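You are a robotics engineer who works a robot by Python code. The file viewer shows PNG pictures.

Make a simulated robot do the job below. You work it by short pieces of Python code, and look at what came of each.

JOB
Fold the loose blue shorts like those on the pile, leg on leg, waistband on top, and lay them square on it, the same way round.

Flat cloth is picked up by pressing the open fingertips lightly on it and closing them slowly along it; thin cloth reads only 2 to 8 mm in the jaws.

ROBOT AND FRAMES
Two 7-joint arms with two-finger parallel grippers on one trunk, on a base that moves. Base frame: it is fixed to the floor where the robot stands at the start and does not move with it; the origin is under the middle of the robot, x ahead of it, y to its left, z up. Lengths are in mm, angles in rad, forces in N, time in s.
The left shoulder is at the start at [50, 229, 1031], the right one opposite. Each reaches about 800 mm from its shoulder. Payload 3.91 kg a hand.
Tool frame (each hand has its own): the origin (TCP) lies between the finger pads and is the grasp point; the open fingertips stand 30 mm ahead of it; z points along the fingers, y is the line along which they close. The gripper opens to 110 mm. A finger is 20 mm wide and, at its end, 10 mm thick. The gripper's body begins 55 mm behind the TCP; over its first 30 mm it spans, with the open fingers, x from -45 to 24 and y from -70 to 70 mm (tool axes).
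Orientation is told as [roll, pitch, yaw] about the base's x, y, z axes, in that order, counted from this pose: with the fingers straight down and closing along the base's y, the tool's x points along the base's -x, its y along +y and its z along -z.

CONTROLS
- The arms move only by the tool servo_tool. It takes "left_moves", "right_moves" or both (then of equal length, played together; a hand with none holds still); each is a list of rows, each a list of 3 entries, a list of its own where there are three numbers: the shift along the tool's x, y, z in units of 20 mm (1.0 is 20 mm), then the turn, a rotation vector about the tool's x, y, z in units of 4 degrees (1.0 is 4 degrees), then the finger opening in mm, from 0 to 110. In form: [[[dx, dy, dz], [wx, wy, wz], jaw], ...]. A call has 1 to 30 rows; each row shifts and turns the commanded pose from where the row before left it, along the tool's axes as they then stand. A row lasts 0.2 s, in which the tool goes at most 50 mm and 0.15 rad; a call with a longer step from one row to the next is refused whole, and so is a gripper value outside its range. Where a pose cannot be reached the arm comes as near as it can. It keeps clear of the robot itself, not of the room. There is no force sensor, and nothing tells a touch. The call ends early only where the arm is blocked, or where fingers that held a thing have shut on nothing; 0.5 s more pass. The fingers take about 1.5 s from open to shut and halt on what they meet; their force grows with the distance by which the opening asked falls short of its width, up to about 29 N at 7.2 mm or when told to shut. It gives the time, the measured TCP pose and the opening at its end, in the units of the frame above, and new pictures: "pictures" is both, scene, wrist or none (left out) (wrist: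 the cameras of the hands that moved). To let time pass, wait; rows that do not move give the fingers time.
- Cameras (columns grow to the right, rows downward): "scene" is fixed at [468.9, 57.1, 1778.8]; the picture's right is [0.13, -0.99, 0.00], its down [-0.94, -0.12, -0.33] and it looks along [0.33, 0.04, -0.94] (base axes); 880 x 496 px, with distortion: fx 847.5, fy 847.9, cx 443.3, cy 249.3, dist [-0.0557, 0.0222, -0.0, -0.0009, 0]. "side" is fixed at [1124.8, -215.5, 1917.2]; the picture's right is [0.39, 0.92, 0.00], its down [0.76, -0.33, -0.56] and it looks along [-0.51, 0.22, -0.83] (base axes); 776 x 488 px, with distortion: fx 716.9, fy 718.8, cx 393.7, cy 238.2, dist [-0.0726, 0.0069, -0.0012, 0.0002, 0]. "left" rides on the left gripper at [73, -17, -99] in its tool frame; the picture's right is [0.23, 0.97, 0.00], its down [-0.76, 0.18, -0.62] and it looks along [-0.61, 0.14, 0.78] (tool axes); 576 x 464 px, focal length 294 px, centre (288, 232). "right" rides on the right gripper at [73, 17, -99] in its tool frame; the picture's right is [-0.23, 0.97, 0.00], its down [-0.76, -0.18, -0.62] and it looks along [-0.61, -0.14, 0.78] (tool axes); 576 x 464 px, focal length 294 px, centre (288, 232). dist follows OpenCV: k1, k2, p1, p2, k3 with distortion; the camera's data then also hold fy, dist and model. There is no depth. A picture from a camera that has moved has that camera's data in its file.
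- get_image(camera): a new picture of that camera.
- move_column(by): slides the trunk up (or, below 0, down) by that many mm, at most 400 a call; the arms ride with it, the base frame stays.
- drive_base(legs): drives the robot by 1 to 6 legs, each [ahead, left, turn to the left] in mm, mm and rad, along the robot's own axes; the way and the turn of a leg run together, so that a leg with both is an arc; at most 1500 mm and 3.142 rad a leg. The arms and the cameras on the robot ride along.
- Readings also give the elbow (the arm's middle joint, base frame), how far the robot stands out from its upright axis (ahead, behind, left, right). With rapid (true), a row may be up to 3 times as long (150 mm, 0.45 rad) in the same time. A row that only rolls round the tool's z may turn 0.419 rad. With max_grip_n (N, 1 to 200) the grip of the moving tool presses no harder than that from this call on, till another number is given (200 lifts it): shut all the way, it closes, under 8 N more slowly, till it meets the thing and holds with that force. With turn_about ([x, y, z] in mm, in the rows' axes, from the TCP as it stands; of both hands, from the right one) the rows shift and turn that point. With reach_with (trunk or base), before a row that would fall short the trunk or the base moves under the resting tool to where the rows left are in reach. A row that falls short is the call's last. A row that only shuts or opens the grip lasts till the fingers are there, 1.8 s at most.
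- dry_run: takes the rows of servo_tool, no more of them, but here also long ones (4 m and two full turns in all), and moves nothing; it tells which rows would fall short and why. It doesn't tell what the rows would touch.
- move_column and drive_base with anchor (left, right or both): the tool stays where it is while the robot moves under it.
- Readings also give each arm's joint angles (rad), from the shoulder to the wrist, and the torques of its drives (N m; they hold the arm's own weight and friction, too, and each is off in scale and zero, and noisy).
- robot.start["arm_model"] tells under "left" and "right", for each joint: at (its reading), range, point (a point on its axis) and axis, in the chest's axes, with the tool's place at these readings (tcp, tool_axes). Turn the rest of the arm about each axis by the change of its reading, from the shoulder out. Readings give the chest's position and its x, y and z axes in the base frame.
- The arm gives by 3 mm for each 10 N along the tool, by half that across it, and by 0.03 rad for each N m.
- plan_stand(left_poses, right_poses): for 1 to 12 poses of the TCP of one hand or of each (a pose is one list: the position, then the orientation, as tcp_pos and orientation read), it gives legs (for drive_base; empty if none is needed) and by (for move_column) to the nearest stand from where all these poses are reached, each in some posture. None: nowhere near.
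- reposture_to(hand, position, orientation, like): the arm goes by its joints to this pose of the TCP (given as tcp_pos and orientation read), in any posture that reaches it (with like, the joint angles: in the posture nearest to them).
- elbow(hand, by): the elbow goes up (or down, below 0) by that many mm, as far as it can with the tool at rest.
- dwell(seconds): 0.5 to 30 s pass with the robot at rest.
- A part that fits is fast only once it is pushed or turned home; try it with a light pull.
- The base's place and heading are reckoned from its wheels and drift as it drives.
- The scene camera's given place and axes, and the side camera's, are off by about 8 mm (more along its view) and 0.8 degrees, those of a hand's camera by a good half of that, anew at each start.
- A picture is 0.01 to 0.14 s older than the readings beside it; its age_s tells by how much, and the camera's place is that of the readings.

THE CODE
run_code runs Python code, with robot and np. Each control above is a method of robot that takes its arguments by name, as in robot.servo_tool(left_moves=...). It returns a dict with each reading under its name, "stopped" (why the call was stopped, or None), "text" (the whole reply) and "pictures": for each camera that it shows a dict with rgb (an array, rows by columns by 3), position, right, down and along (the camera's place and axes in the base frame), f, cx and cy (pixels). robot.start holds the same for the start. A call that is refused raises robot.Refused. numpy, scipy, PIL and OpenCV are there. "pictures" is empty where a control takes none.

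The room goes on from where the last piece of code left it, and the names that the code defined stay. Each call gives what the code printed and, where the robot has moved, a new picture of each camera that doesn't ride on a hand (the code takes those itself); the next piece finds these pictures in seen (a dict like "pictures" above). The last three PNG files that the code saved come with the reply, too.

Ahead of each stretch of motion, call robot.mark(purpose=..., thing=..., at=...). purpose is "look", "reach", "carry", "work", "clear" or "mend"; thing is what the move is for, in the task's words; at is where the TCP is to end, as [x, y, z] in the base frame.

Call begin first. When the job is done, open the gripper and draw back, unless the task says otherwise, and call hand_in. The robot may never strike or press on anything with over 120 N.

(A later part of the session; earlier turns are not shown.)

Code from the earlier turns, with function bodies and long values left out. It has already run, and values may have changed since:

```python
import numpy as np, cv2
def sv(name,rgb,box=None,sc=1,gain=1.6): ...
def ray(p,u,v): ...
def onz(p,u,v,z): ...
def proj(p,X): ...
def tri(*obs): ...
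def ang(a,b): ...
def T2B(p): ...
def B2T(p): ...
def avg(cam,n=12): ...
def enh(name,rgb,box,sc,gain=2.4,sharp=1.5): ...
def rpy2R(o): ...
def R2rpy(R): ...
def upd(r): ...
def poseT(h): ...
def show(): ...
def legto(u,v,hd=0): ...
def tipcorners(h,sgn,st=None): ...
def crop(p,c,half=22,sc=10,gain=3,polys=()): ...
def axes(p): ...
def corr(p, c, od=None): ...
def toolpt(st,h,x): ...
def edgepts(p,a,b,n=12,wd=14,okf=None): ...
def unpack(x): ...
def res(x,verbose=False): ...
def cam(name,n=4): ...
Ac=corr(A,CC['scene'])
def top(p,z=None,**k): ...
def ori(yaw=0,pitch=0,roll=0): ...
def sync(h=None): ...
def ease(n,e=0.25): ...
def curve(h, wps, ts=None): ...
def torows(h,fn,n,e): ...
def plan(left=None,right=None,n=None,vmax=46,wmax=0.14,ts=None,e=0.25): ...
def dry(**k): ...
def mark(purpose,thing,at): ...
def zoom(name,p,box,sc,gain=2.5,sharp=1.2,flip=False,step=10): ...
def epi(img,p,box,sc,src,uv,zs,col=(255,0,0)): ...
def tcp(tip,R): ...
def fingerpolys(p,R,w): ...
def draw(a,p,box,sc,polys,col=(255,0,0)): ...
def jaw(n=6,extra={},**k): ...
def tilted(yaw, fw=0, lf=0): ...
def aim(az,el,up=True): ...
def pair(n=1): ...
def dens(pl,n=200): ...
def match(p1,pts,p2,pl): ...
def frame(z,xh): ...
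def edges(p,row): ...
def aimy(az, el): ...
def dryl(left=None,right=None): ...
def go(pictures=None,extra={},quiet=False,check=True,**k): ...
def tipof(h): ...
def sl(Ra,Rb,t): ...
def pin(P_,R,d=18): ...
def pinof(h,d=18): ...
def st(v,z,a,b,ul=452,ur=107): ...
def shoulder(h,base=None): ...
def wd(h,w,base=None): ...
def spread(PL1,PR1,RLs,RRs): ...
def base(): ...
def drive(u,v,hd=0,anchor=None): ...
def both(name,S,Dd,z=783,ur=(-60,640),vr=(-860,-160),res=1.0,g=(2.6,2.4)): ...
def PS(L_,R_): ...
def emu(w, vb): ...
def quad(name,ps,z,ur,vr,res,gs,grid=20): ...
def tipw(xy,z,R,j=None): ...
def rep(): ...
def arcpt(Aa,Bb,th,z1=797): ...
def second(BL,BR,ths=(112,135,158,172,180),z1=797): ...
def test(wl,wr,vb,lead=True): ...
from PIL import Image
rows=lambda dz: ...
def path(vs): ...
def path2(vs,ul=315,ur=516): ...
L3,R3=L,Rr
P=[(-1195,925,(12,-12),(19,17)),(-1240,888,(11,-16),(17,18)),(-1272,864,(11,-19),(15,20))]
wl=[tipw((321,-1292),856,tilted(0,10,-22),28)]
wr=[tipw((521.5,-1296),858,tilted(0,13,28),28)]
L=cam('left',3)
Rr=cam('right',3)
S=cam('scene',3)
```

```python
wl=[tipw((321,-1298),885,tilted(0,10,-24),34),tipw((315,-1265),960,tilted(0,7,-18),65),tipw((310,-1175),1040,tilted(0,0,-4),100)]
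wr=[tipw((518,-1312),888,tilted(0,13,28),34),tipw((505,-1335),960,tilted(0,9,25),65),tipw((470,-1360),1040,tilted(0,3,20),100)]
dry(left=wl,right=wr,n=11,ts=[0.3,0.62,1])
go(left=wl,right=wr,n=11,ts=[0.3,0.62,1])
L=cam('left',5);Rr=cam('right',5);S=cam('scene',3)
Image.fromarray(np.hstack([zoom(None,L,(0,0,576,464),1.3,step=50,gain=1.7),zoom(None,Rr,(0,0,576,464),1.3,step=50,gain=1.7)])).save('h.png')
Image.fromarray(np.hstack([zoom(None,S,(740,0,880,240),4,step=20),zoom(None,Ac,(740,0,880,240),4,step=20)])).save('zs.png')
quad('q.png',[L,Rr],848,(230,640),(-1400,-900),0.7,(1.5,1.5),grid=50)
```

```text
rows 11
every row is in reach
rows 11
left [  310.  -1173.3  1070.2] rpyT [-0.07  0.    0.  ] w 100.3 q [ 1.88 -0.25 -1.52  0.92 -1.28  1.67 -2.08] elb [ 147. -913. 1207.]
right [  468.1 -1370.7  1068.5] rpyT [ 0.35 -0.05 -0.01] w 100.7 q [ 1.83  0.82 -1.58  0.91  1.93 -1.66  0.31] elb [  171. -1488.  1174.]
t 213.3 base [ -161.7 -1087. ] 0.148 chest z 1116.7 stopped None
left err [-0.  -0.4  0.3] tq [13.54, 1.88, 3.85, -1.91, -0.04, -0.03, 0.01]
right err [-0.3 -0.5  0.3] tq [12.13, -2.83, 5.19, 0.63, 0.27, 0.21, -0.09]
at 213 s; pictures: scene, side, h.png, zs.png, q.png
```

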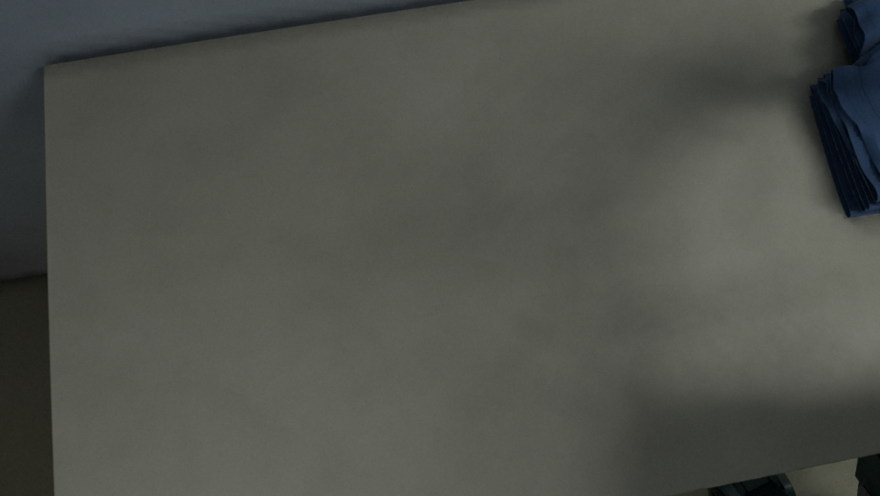

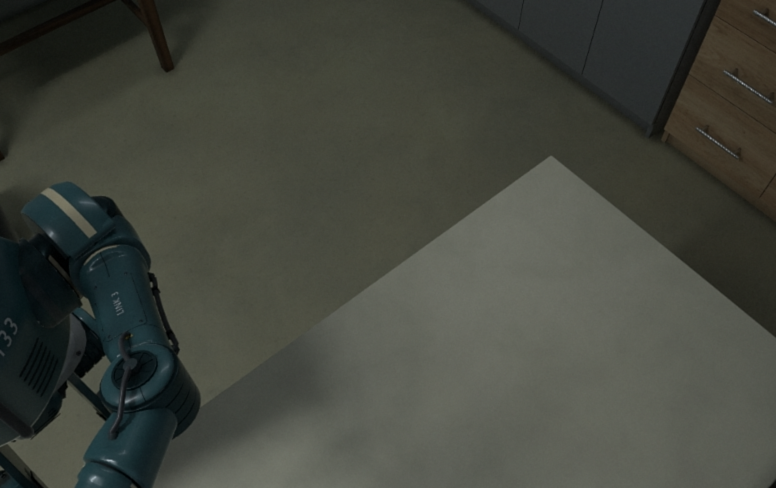

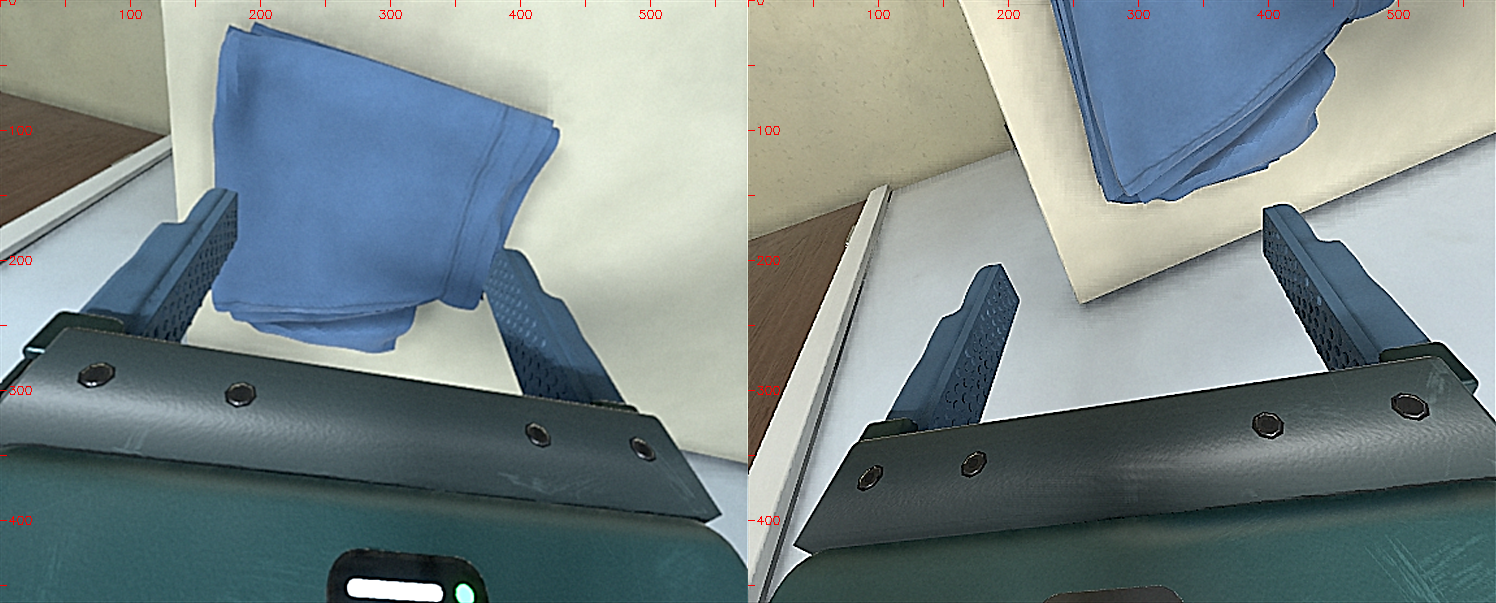

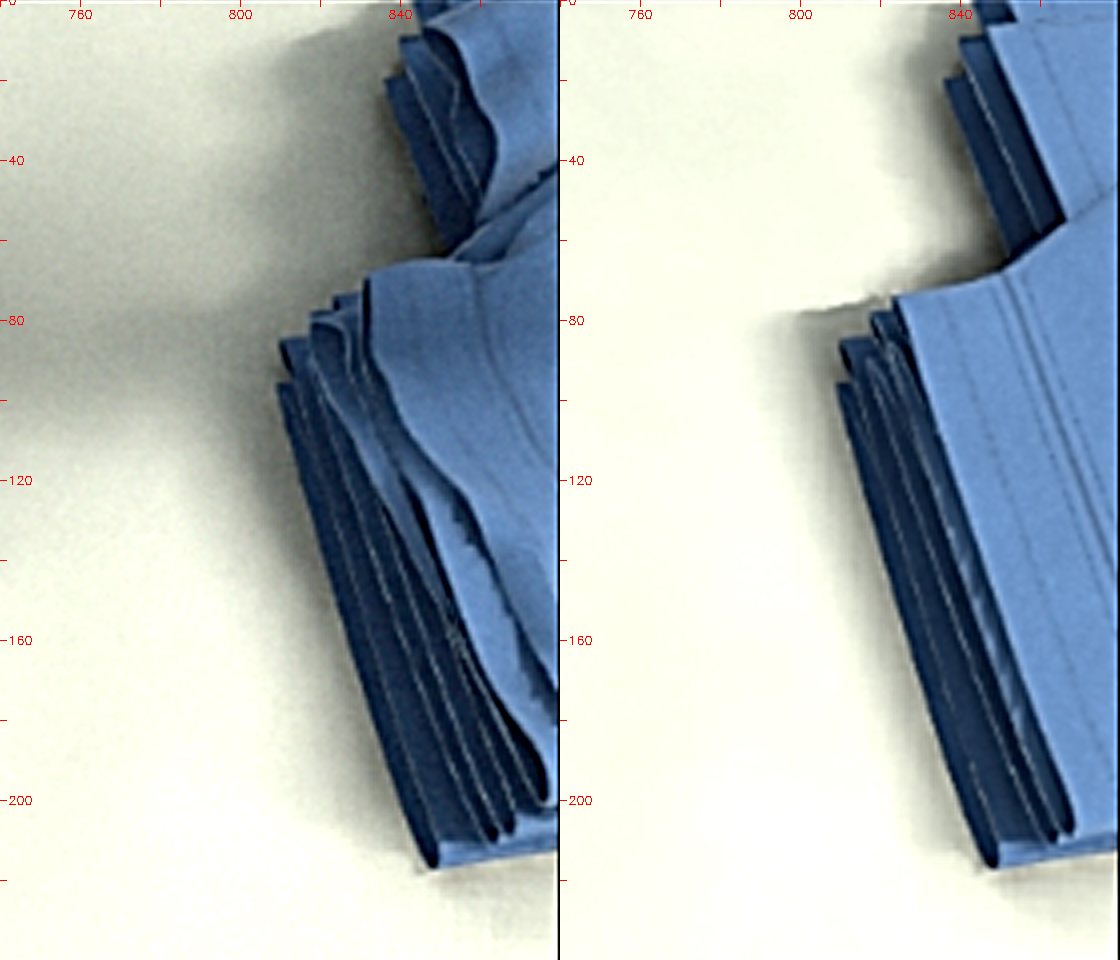

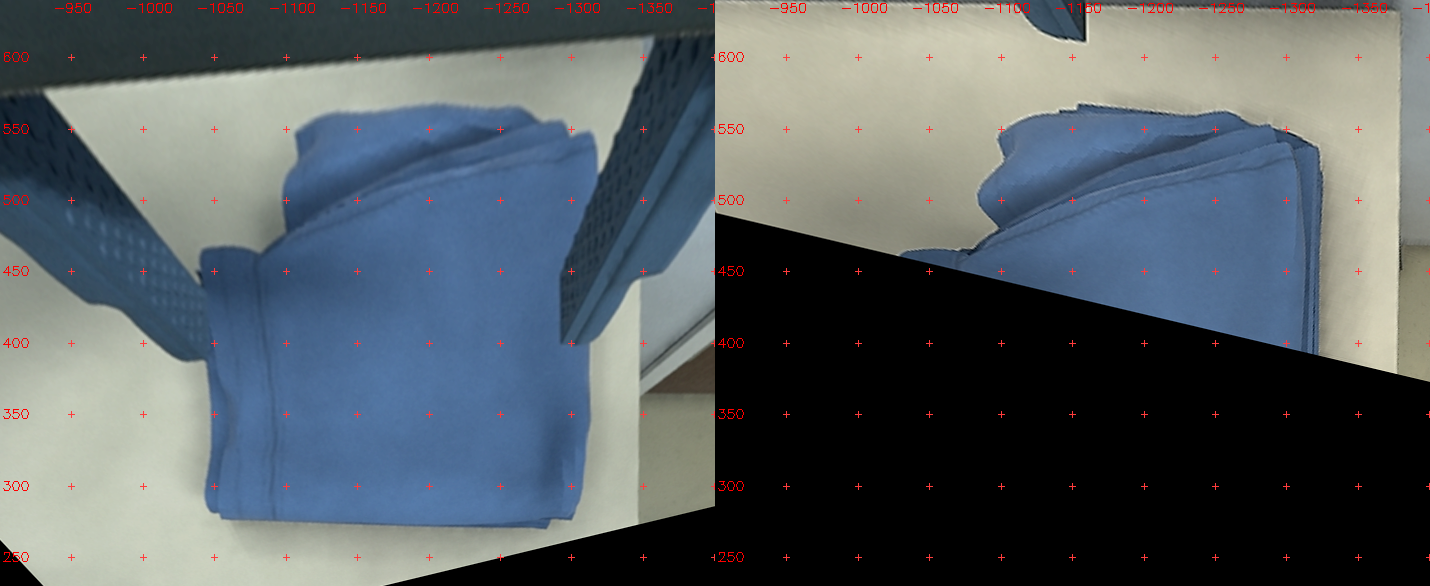

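```python
L=cam('left',10);Rr=cam('right',10);S=cam('scene',10);Lf,Rf,Sf=L,Rr,S
zoom('zl.png',L,(140,0,450,290),4,step=20,gain=1.7);zoom('zr.png',Rr,(220,0,520,180),5,step=20,gain=1.7)
Image.fromarray(np.hstack([zoom(None,S,(800,0,880,130),8,step=10,gain=3),zoom(None,Ac,(800,0,880,130),8,step=10)])).save('zs.png')
```

```text
at 213 s; pictures: zl.png, zr.png, zs.png
```

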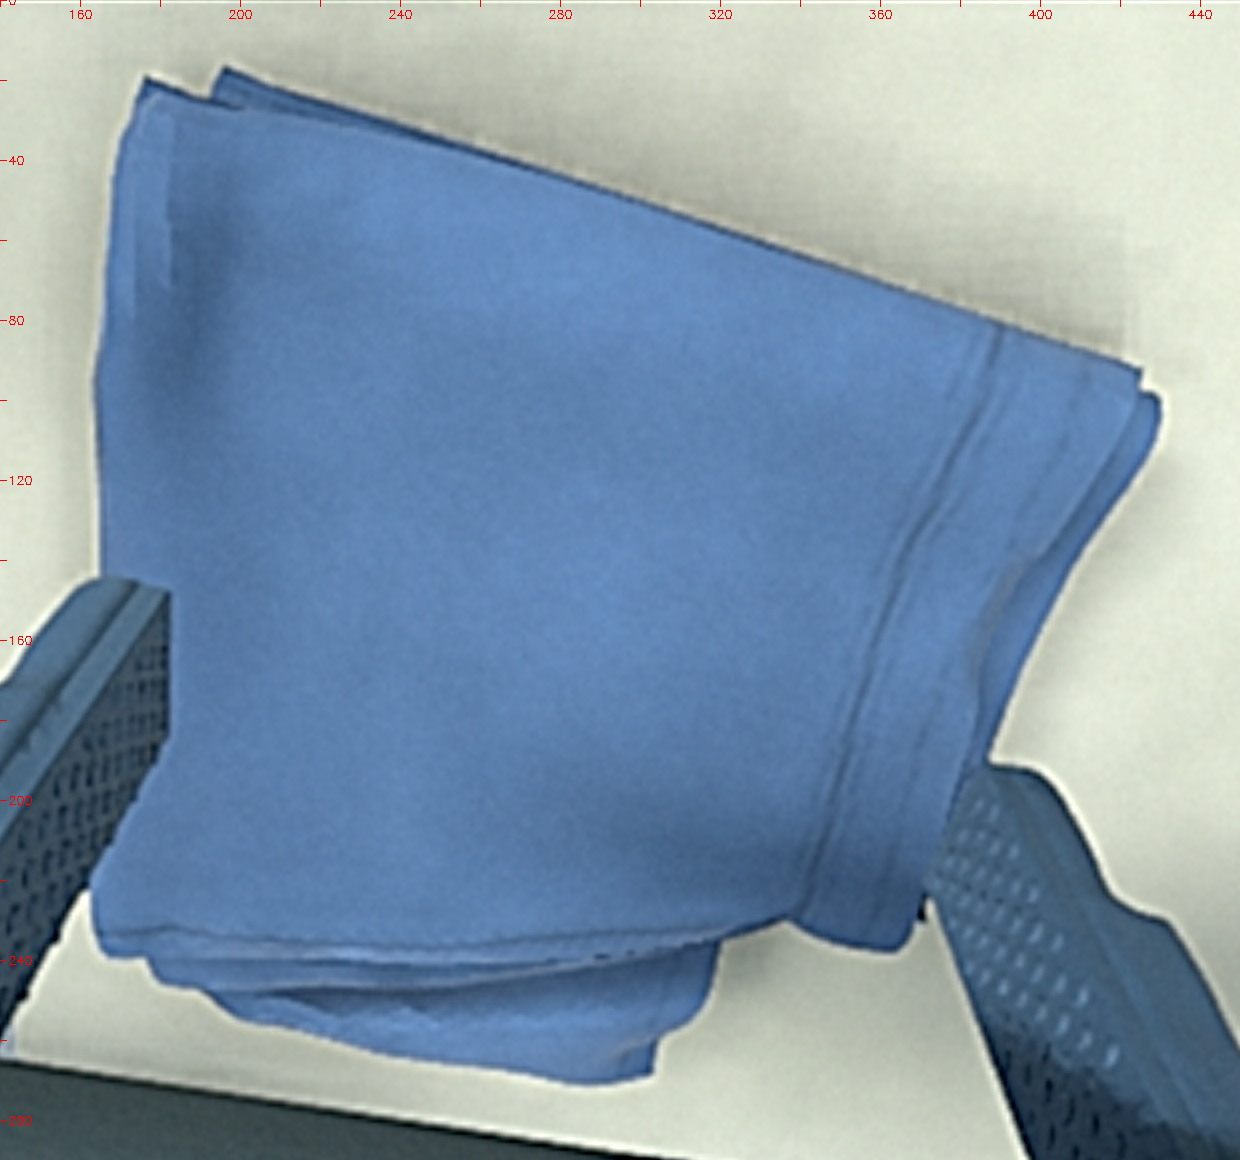

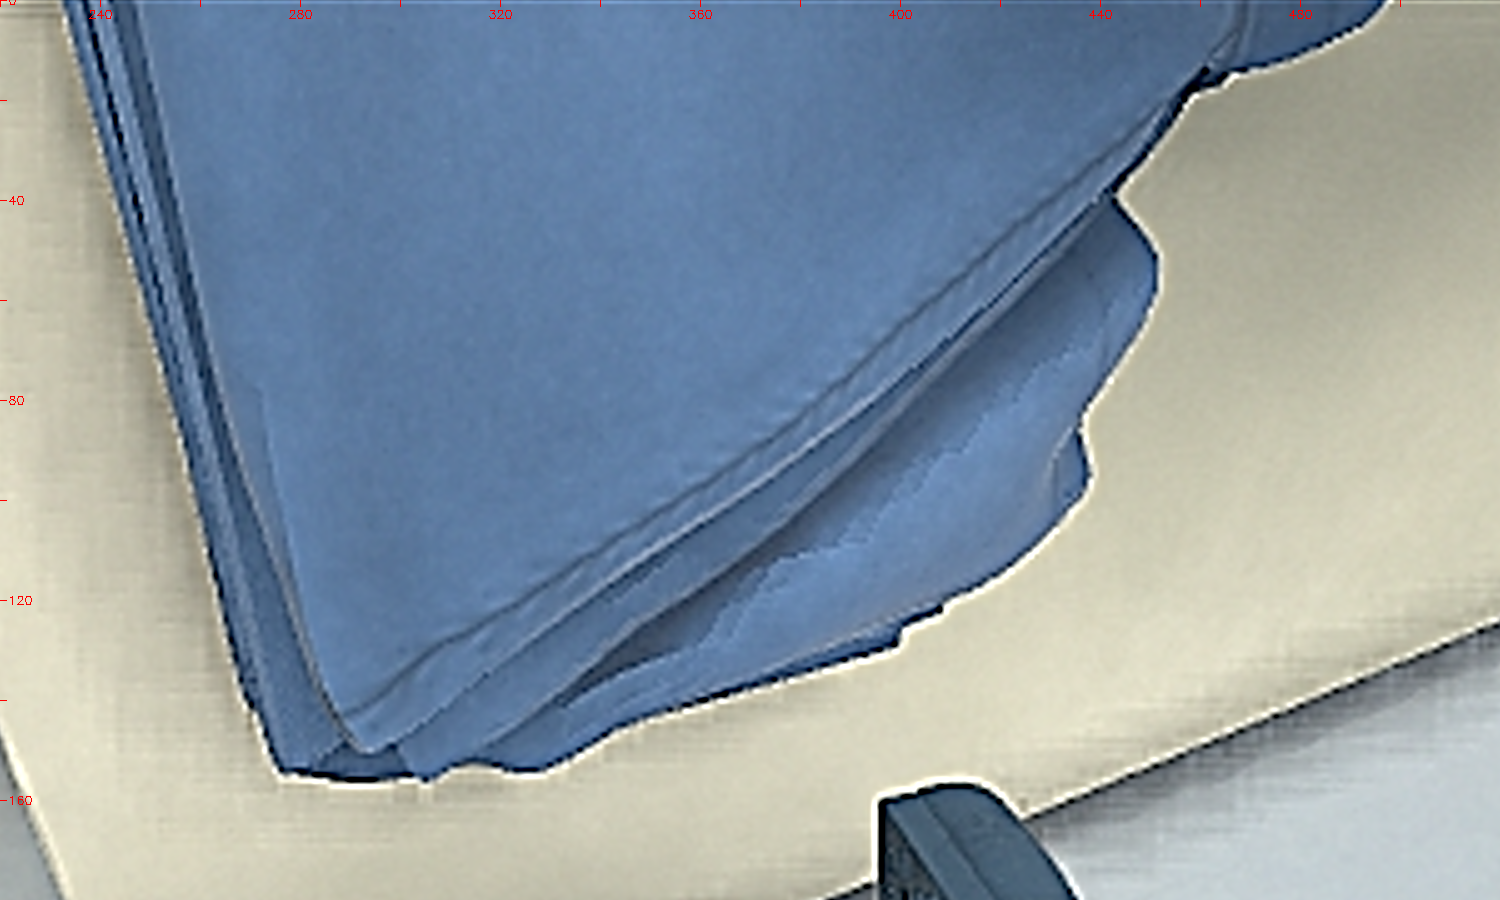

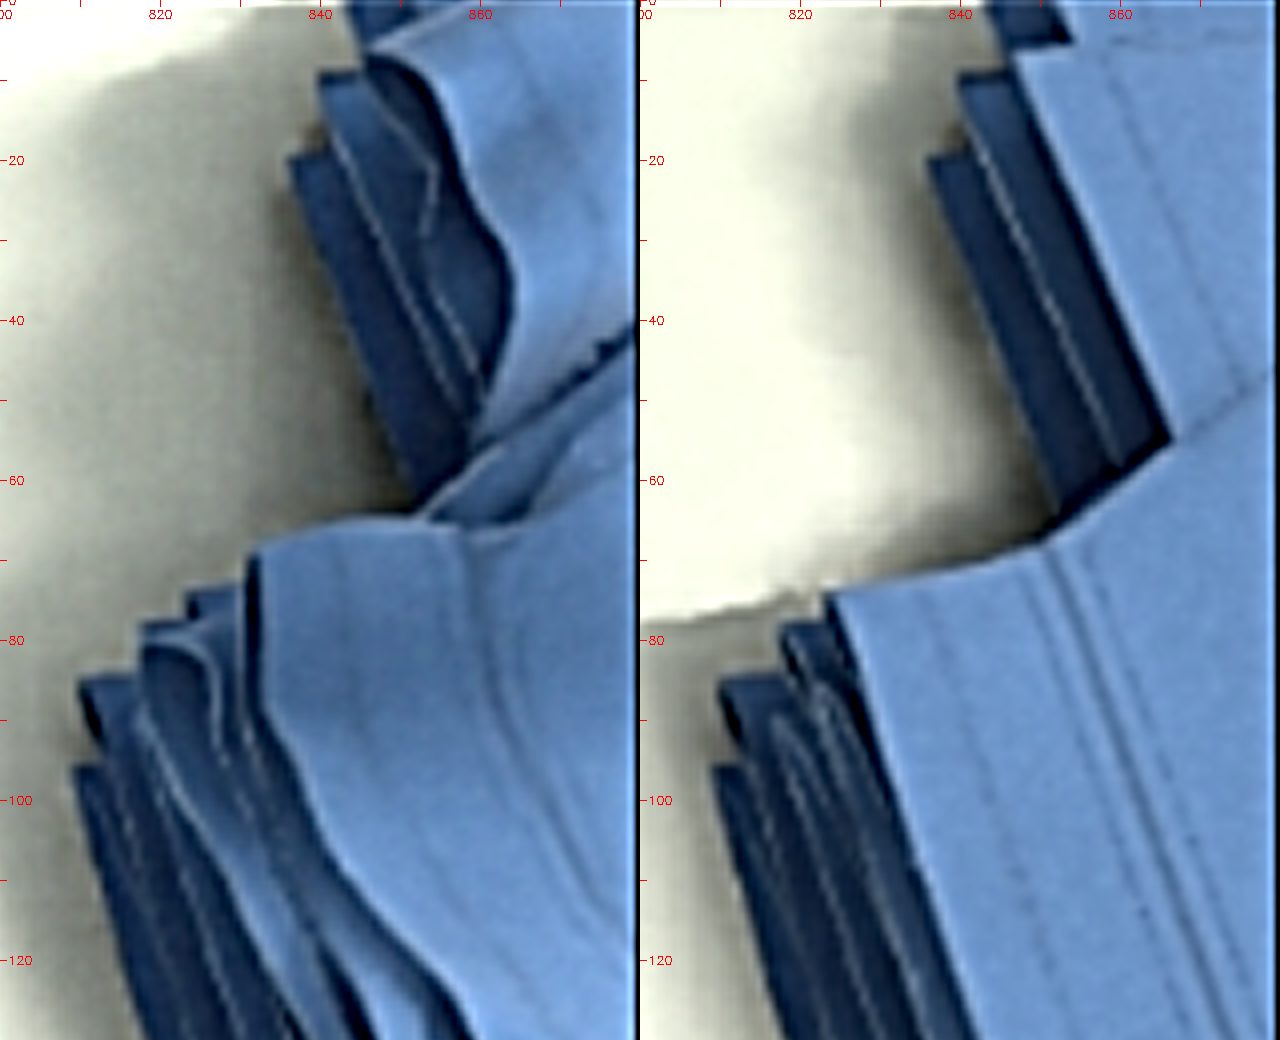

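```python
for nm,o in [('fold far corner top',[(Lf,165,236),(Rf,293,150)]),('fold far corner inner',[(Lf,180,245),(Rf,305,156)]),('hem corner',[(Lf,303,268),(Rf,438,97)]),('hem bulge',[(Lf,316,250),(Rf,452,54)]),('waist seam far',[(Lf,337,230),(Rf,465,12)])]:
    X,e=tri(*o);print(nm,B2T(X).round(0),e)
f=lambda x,y,z:B2T(onz(Lf,x,y,z)).round(0)
print('mine: waist near',f(425,93,853),f(430,100,843),'waist far',f(366,237,855),'fold near',f(177,25,858),'fold far',f(165,236,855))
print('pile: fold near',f(176.5,19.5,833),' earlier: waist near',B2T(onz(L3,463.5,71,833)).round(0),'fold far',B2T(onz(L3,150,212,833)).round(0))
show()
```

```text
fold far corner top [  529. -1307.   866.] [2.2, 2.2]
fold far corner inner [  548. -1291.   855.] [0.8, 0.8]
hem corner [  539. -1108.   858.] [1.6, 1.6]
hem bulge [  492. -1102.   866.] [1.4, 1.4]
waist seam far [  458. -1083.   857.] [1.7, 1.7]
mine: waist near [  277. -1057.   853.] [  283. -1045.   843.] waist far [  458. -1042.   855.] fold near [  279. -1295.   858.] fold far [  536. -1312.   855.]
pile: fold near [  278. -1305.   833.]  earlier: waist near [  279. -1048.   833.] fold far [  543. -1316.   833.]
left [  310.  -1173.3  1070.2] rpyT [-0.07  0.    0.  ] w 100.3 q [ 1.88 -0.25 -1.52  0.92 -1.28  1.67 -2.08] elb [ 147. -913. 1207.]
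right [  468.1 -1370.7  1068.5] rpyT [ 0.35 -0.05 -0.01] w 100.7 q [ 1.83  0.82 -1.58  0.91  1.93 -1.66  0.31] elb [  171. -1488.  1174.]
t 213.3 base [ -161.7 -1087. ] 0.148 chest z 1116.7 stopped None
at 213 s; pictures: none, as the robot has not moved
```

Request:
hand_in()

```text
Handed in.
```

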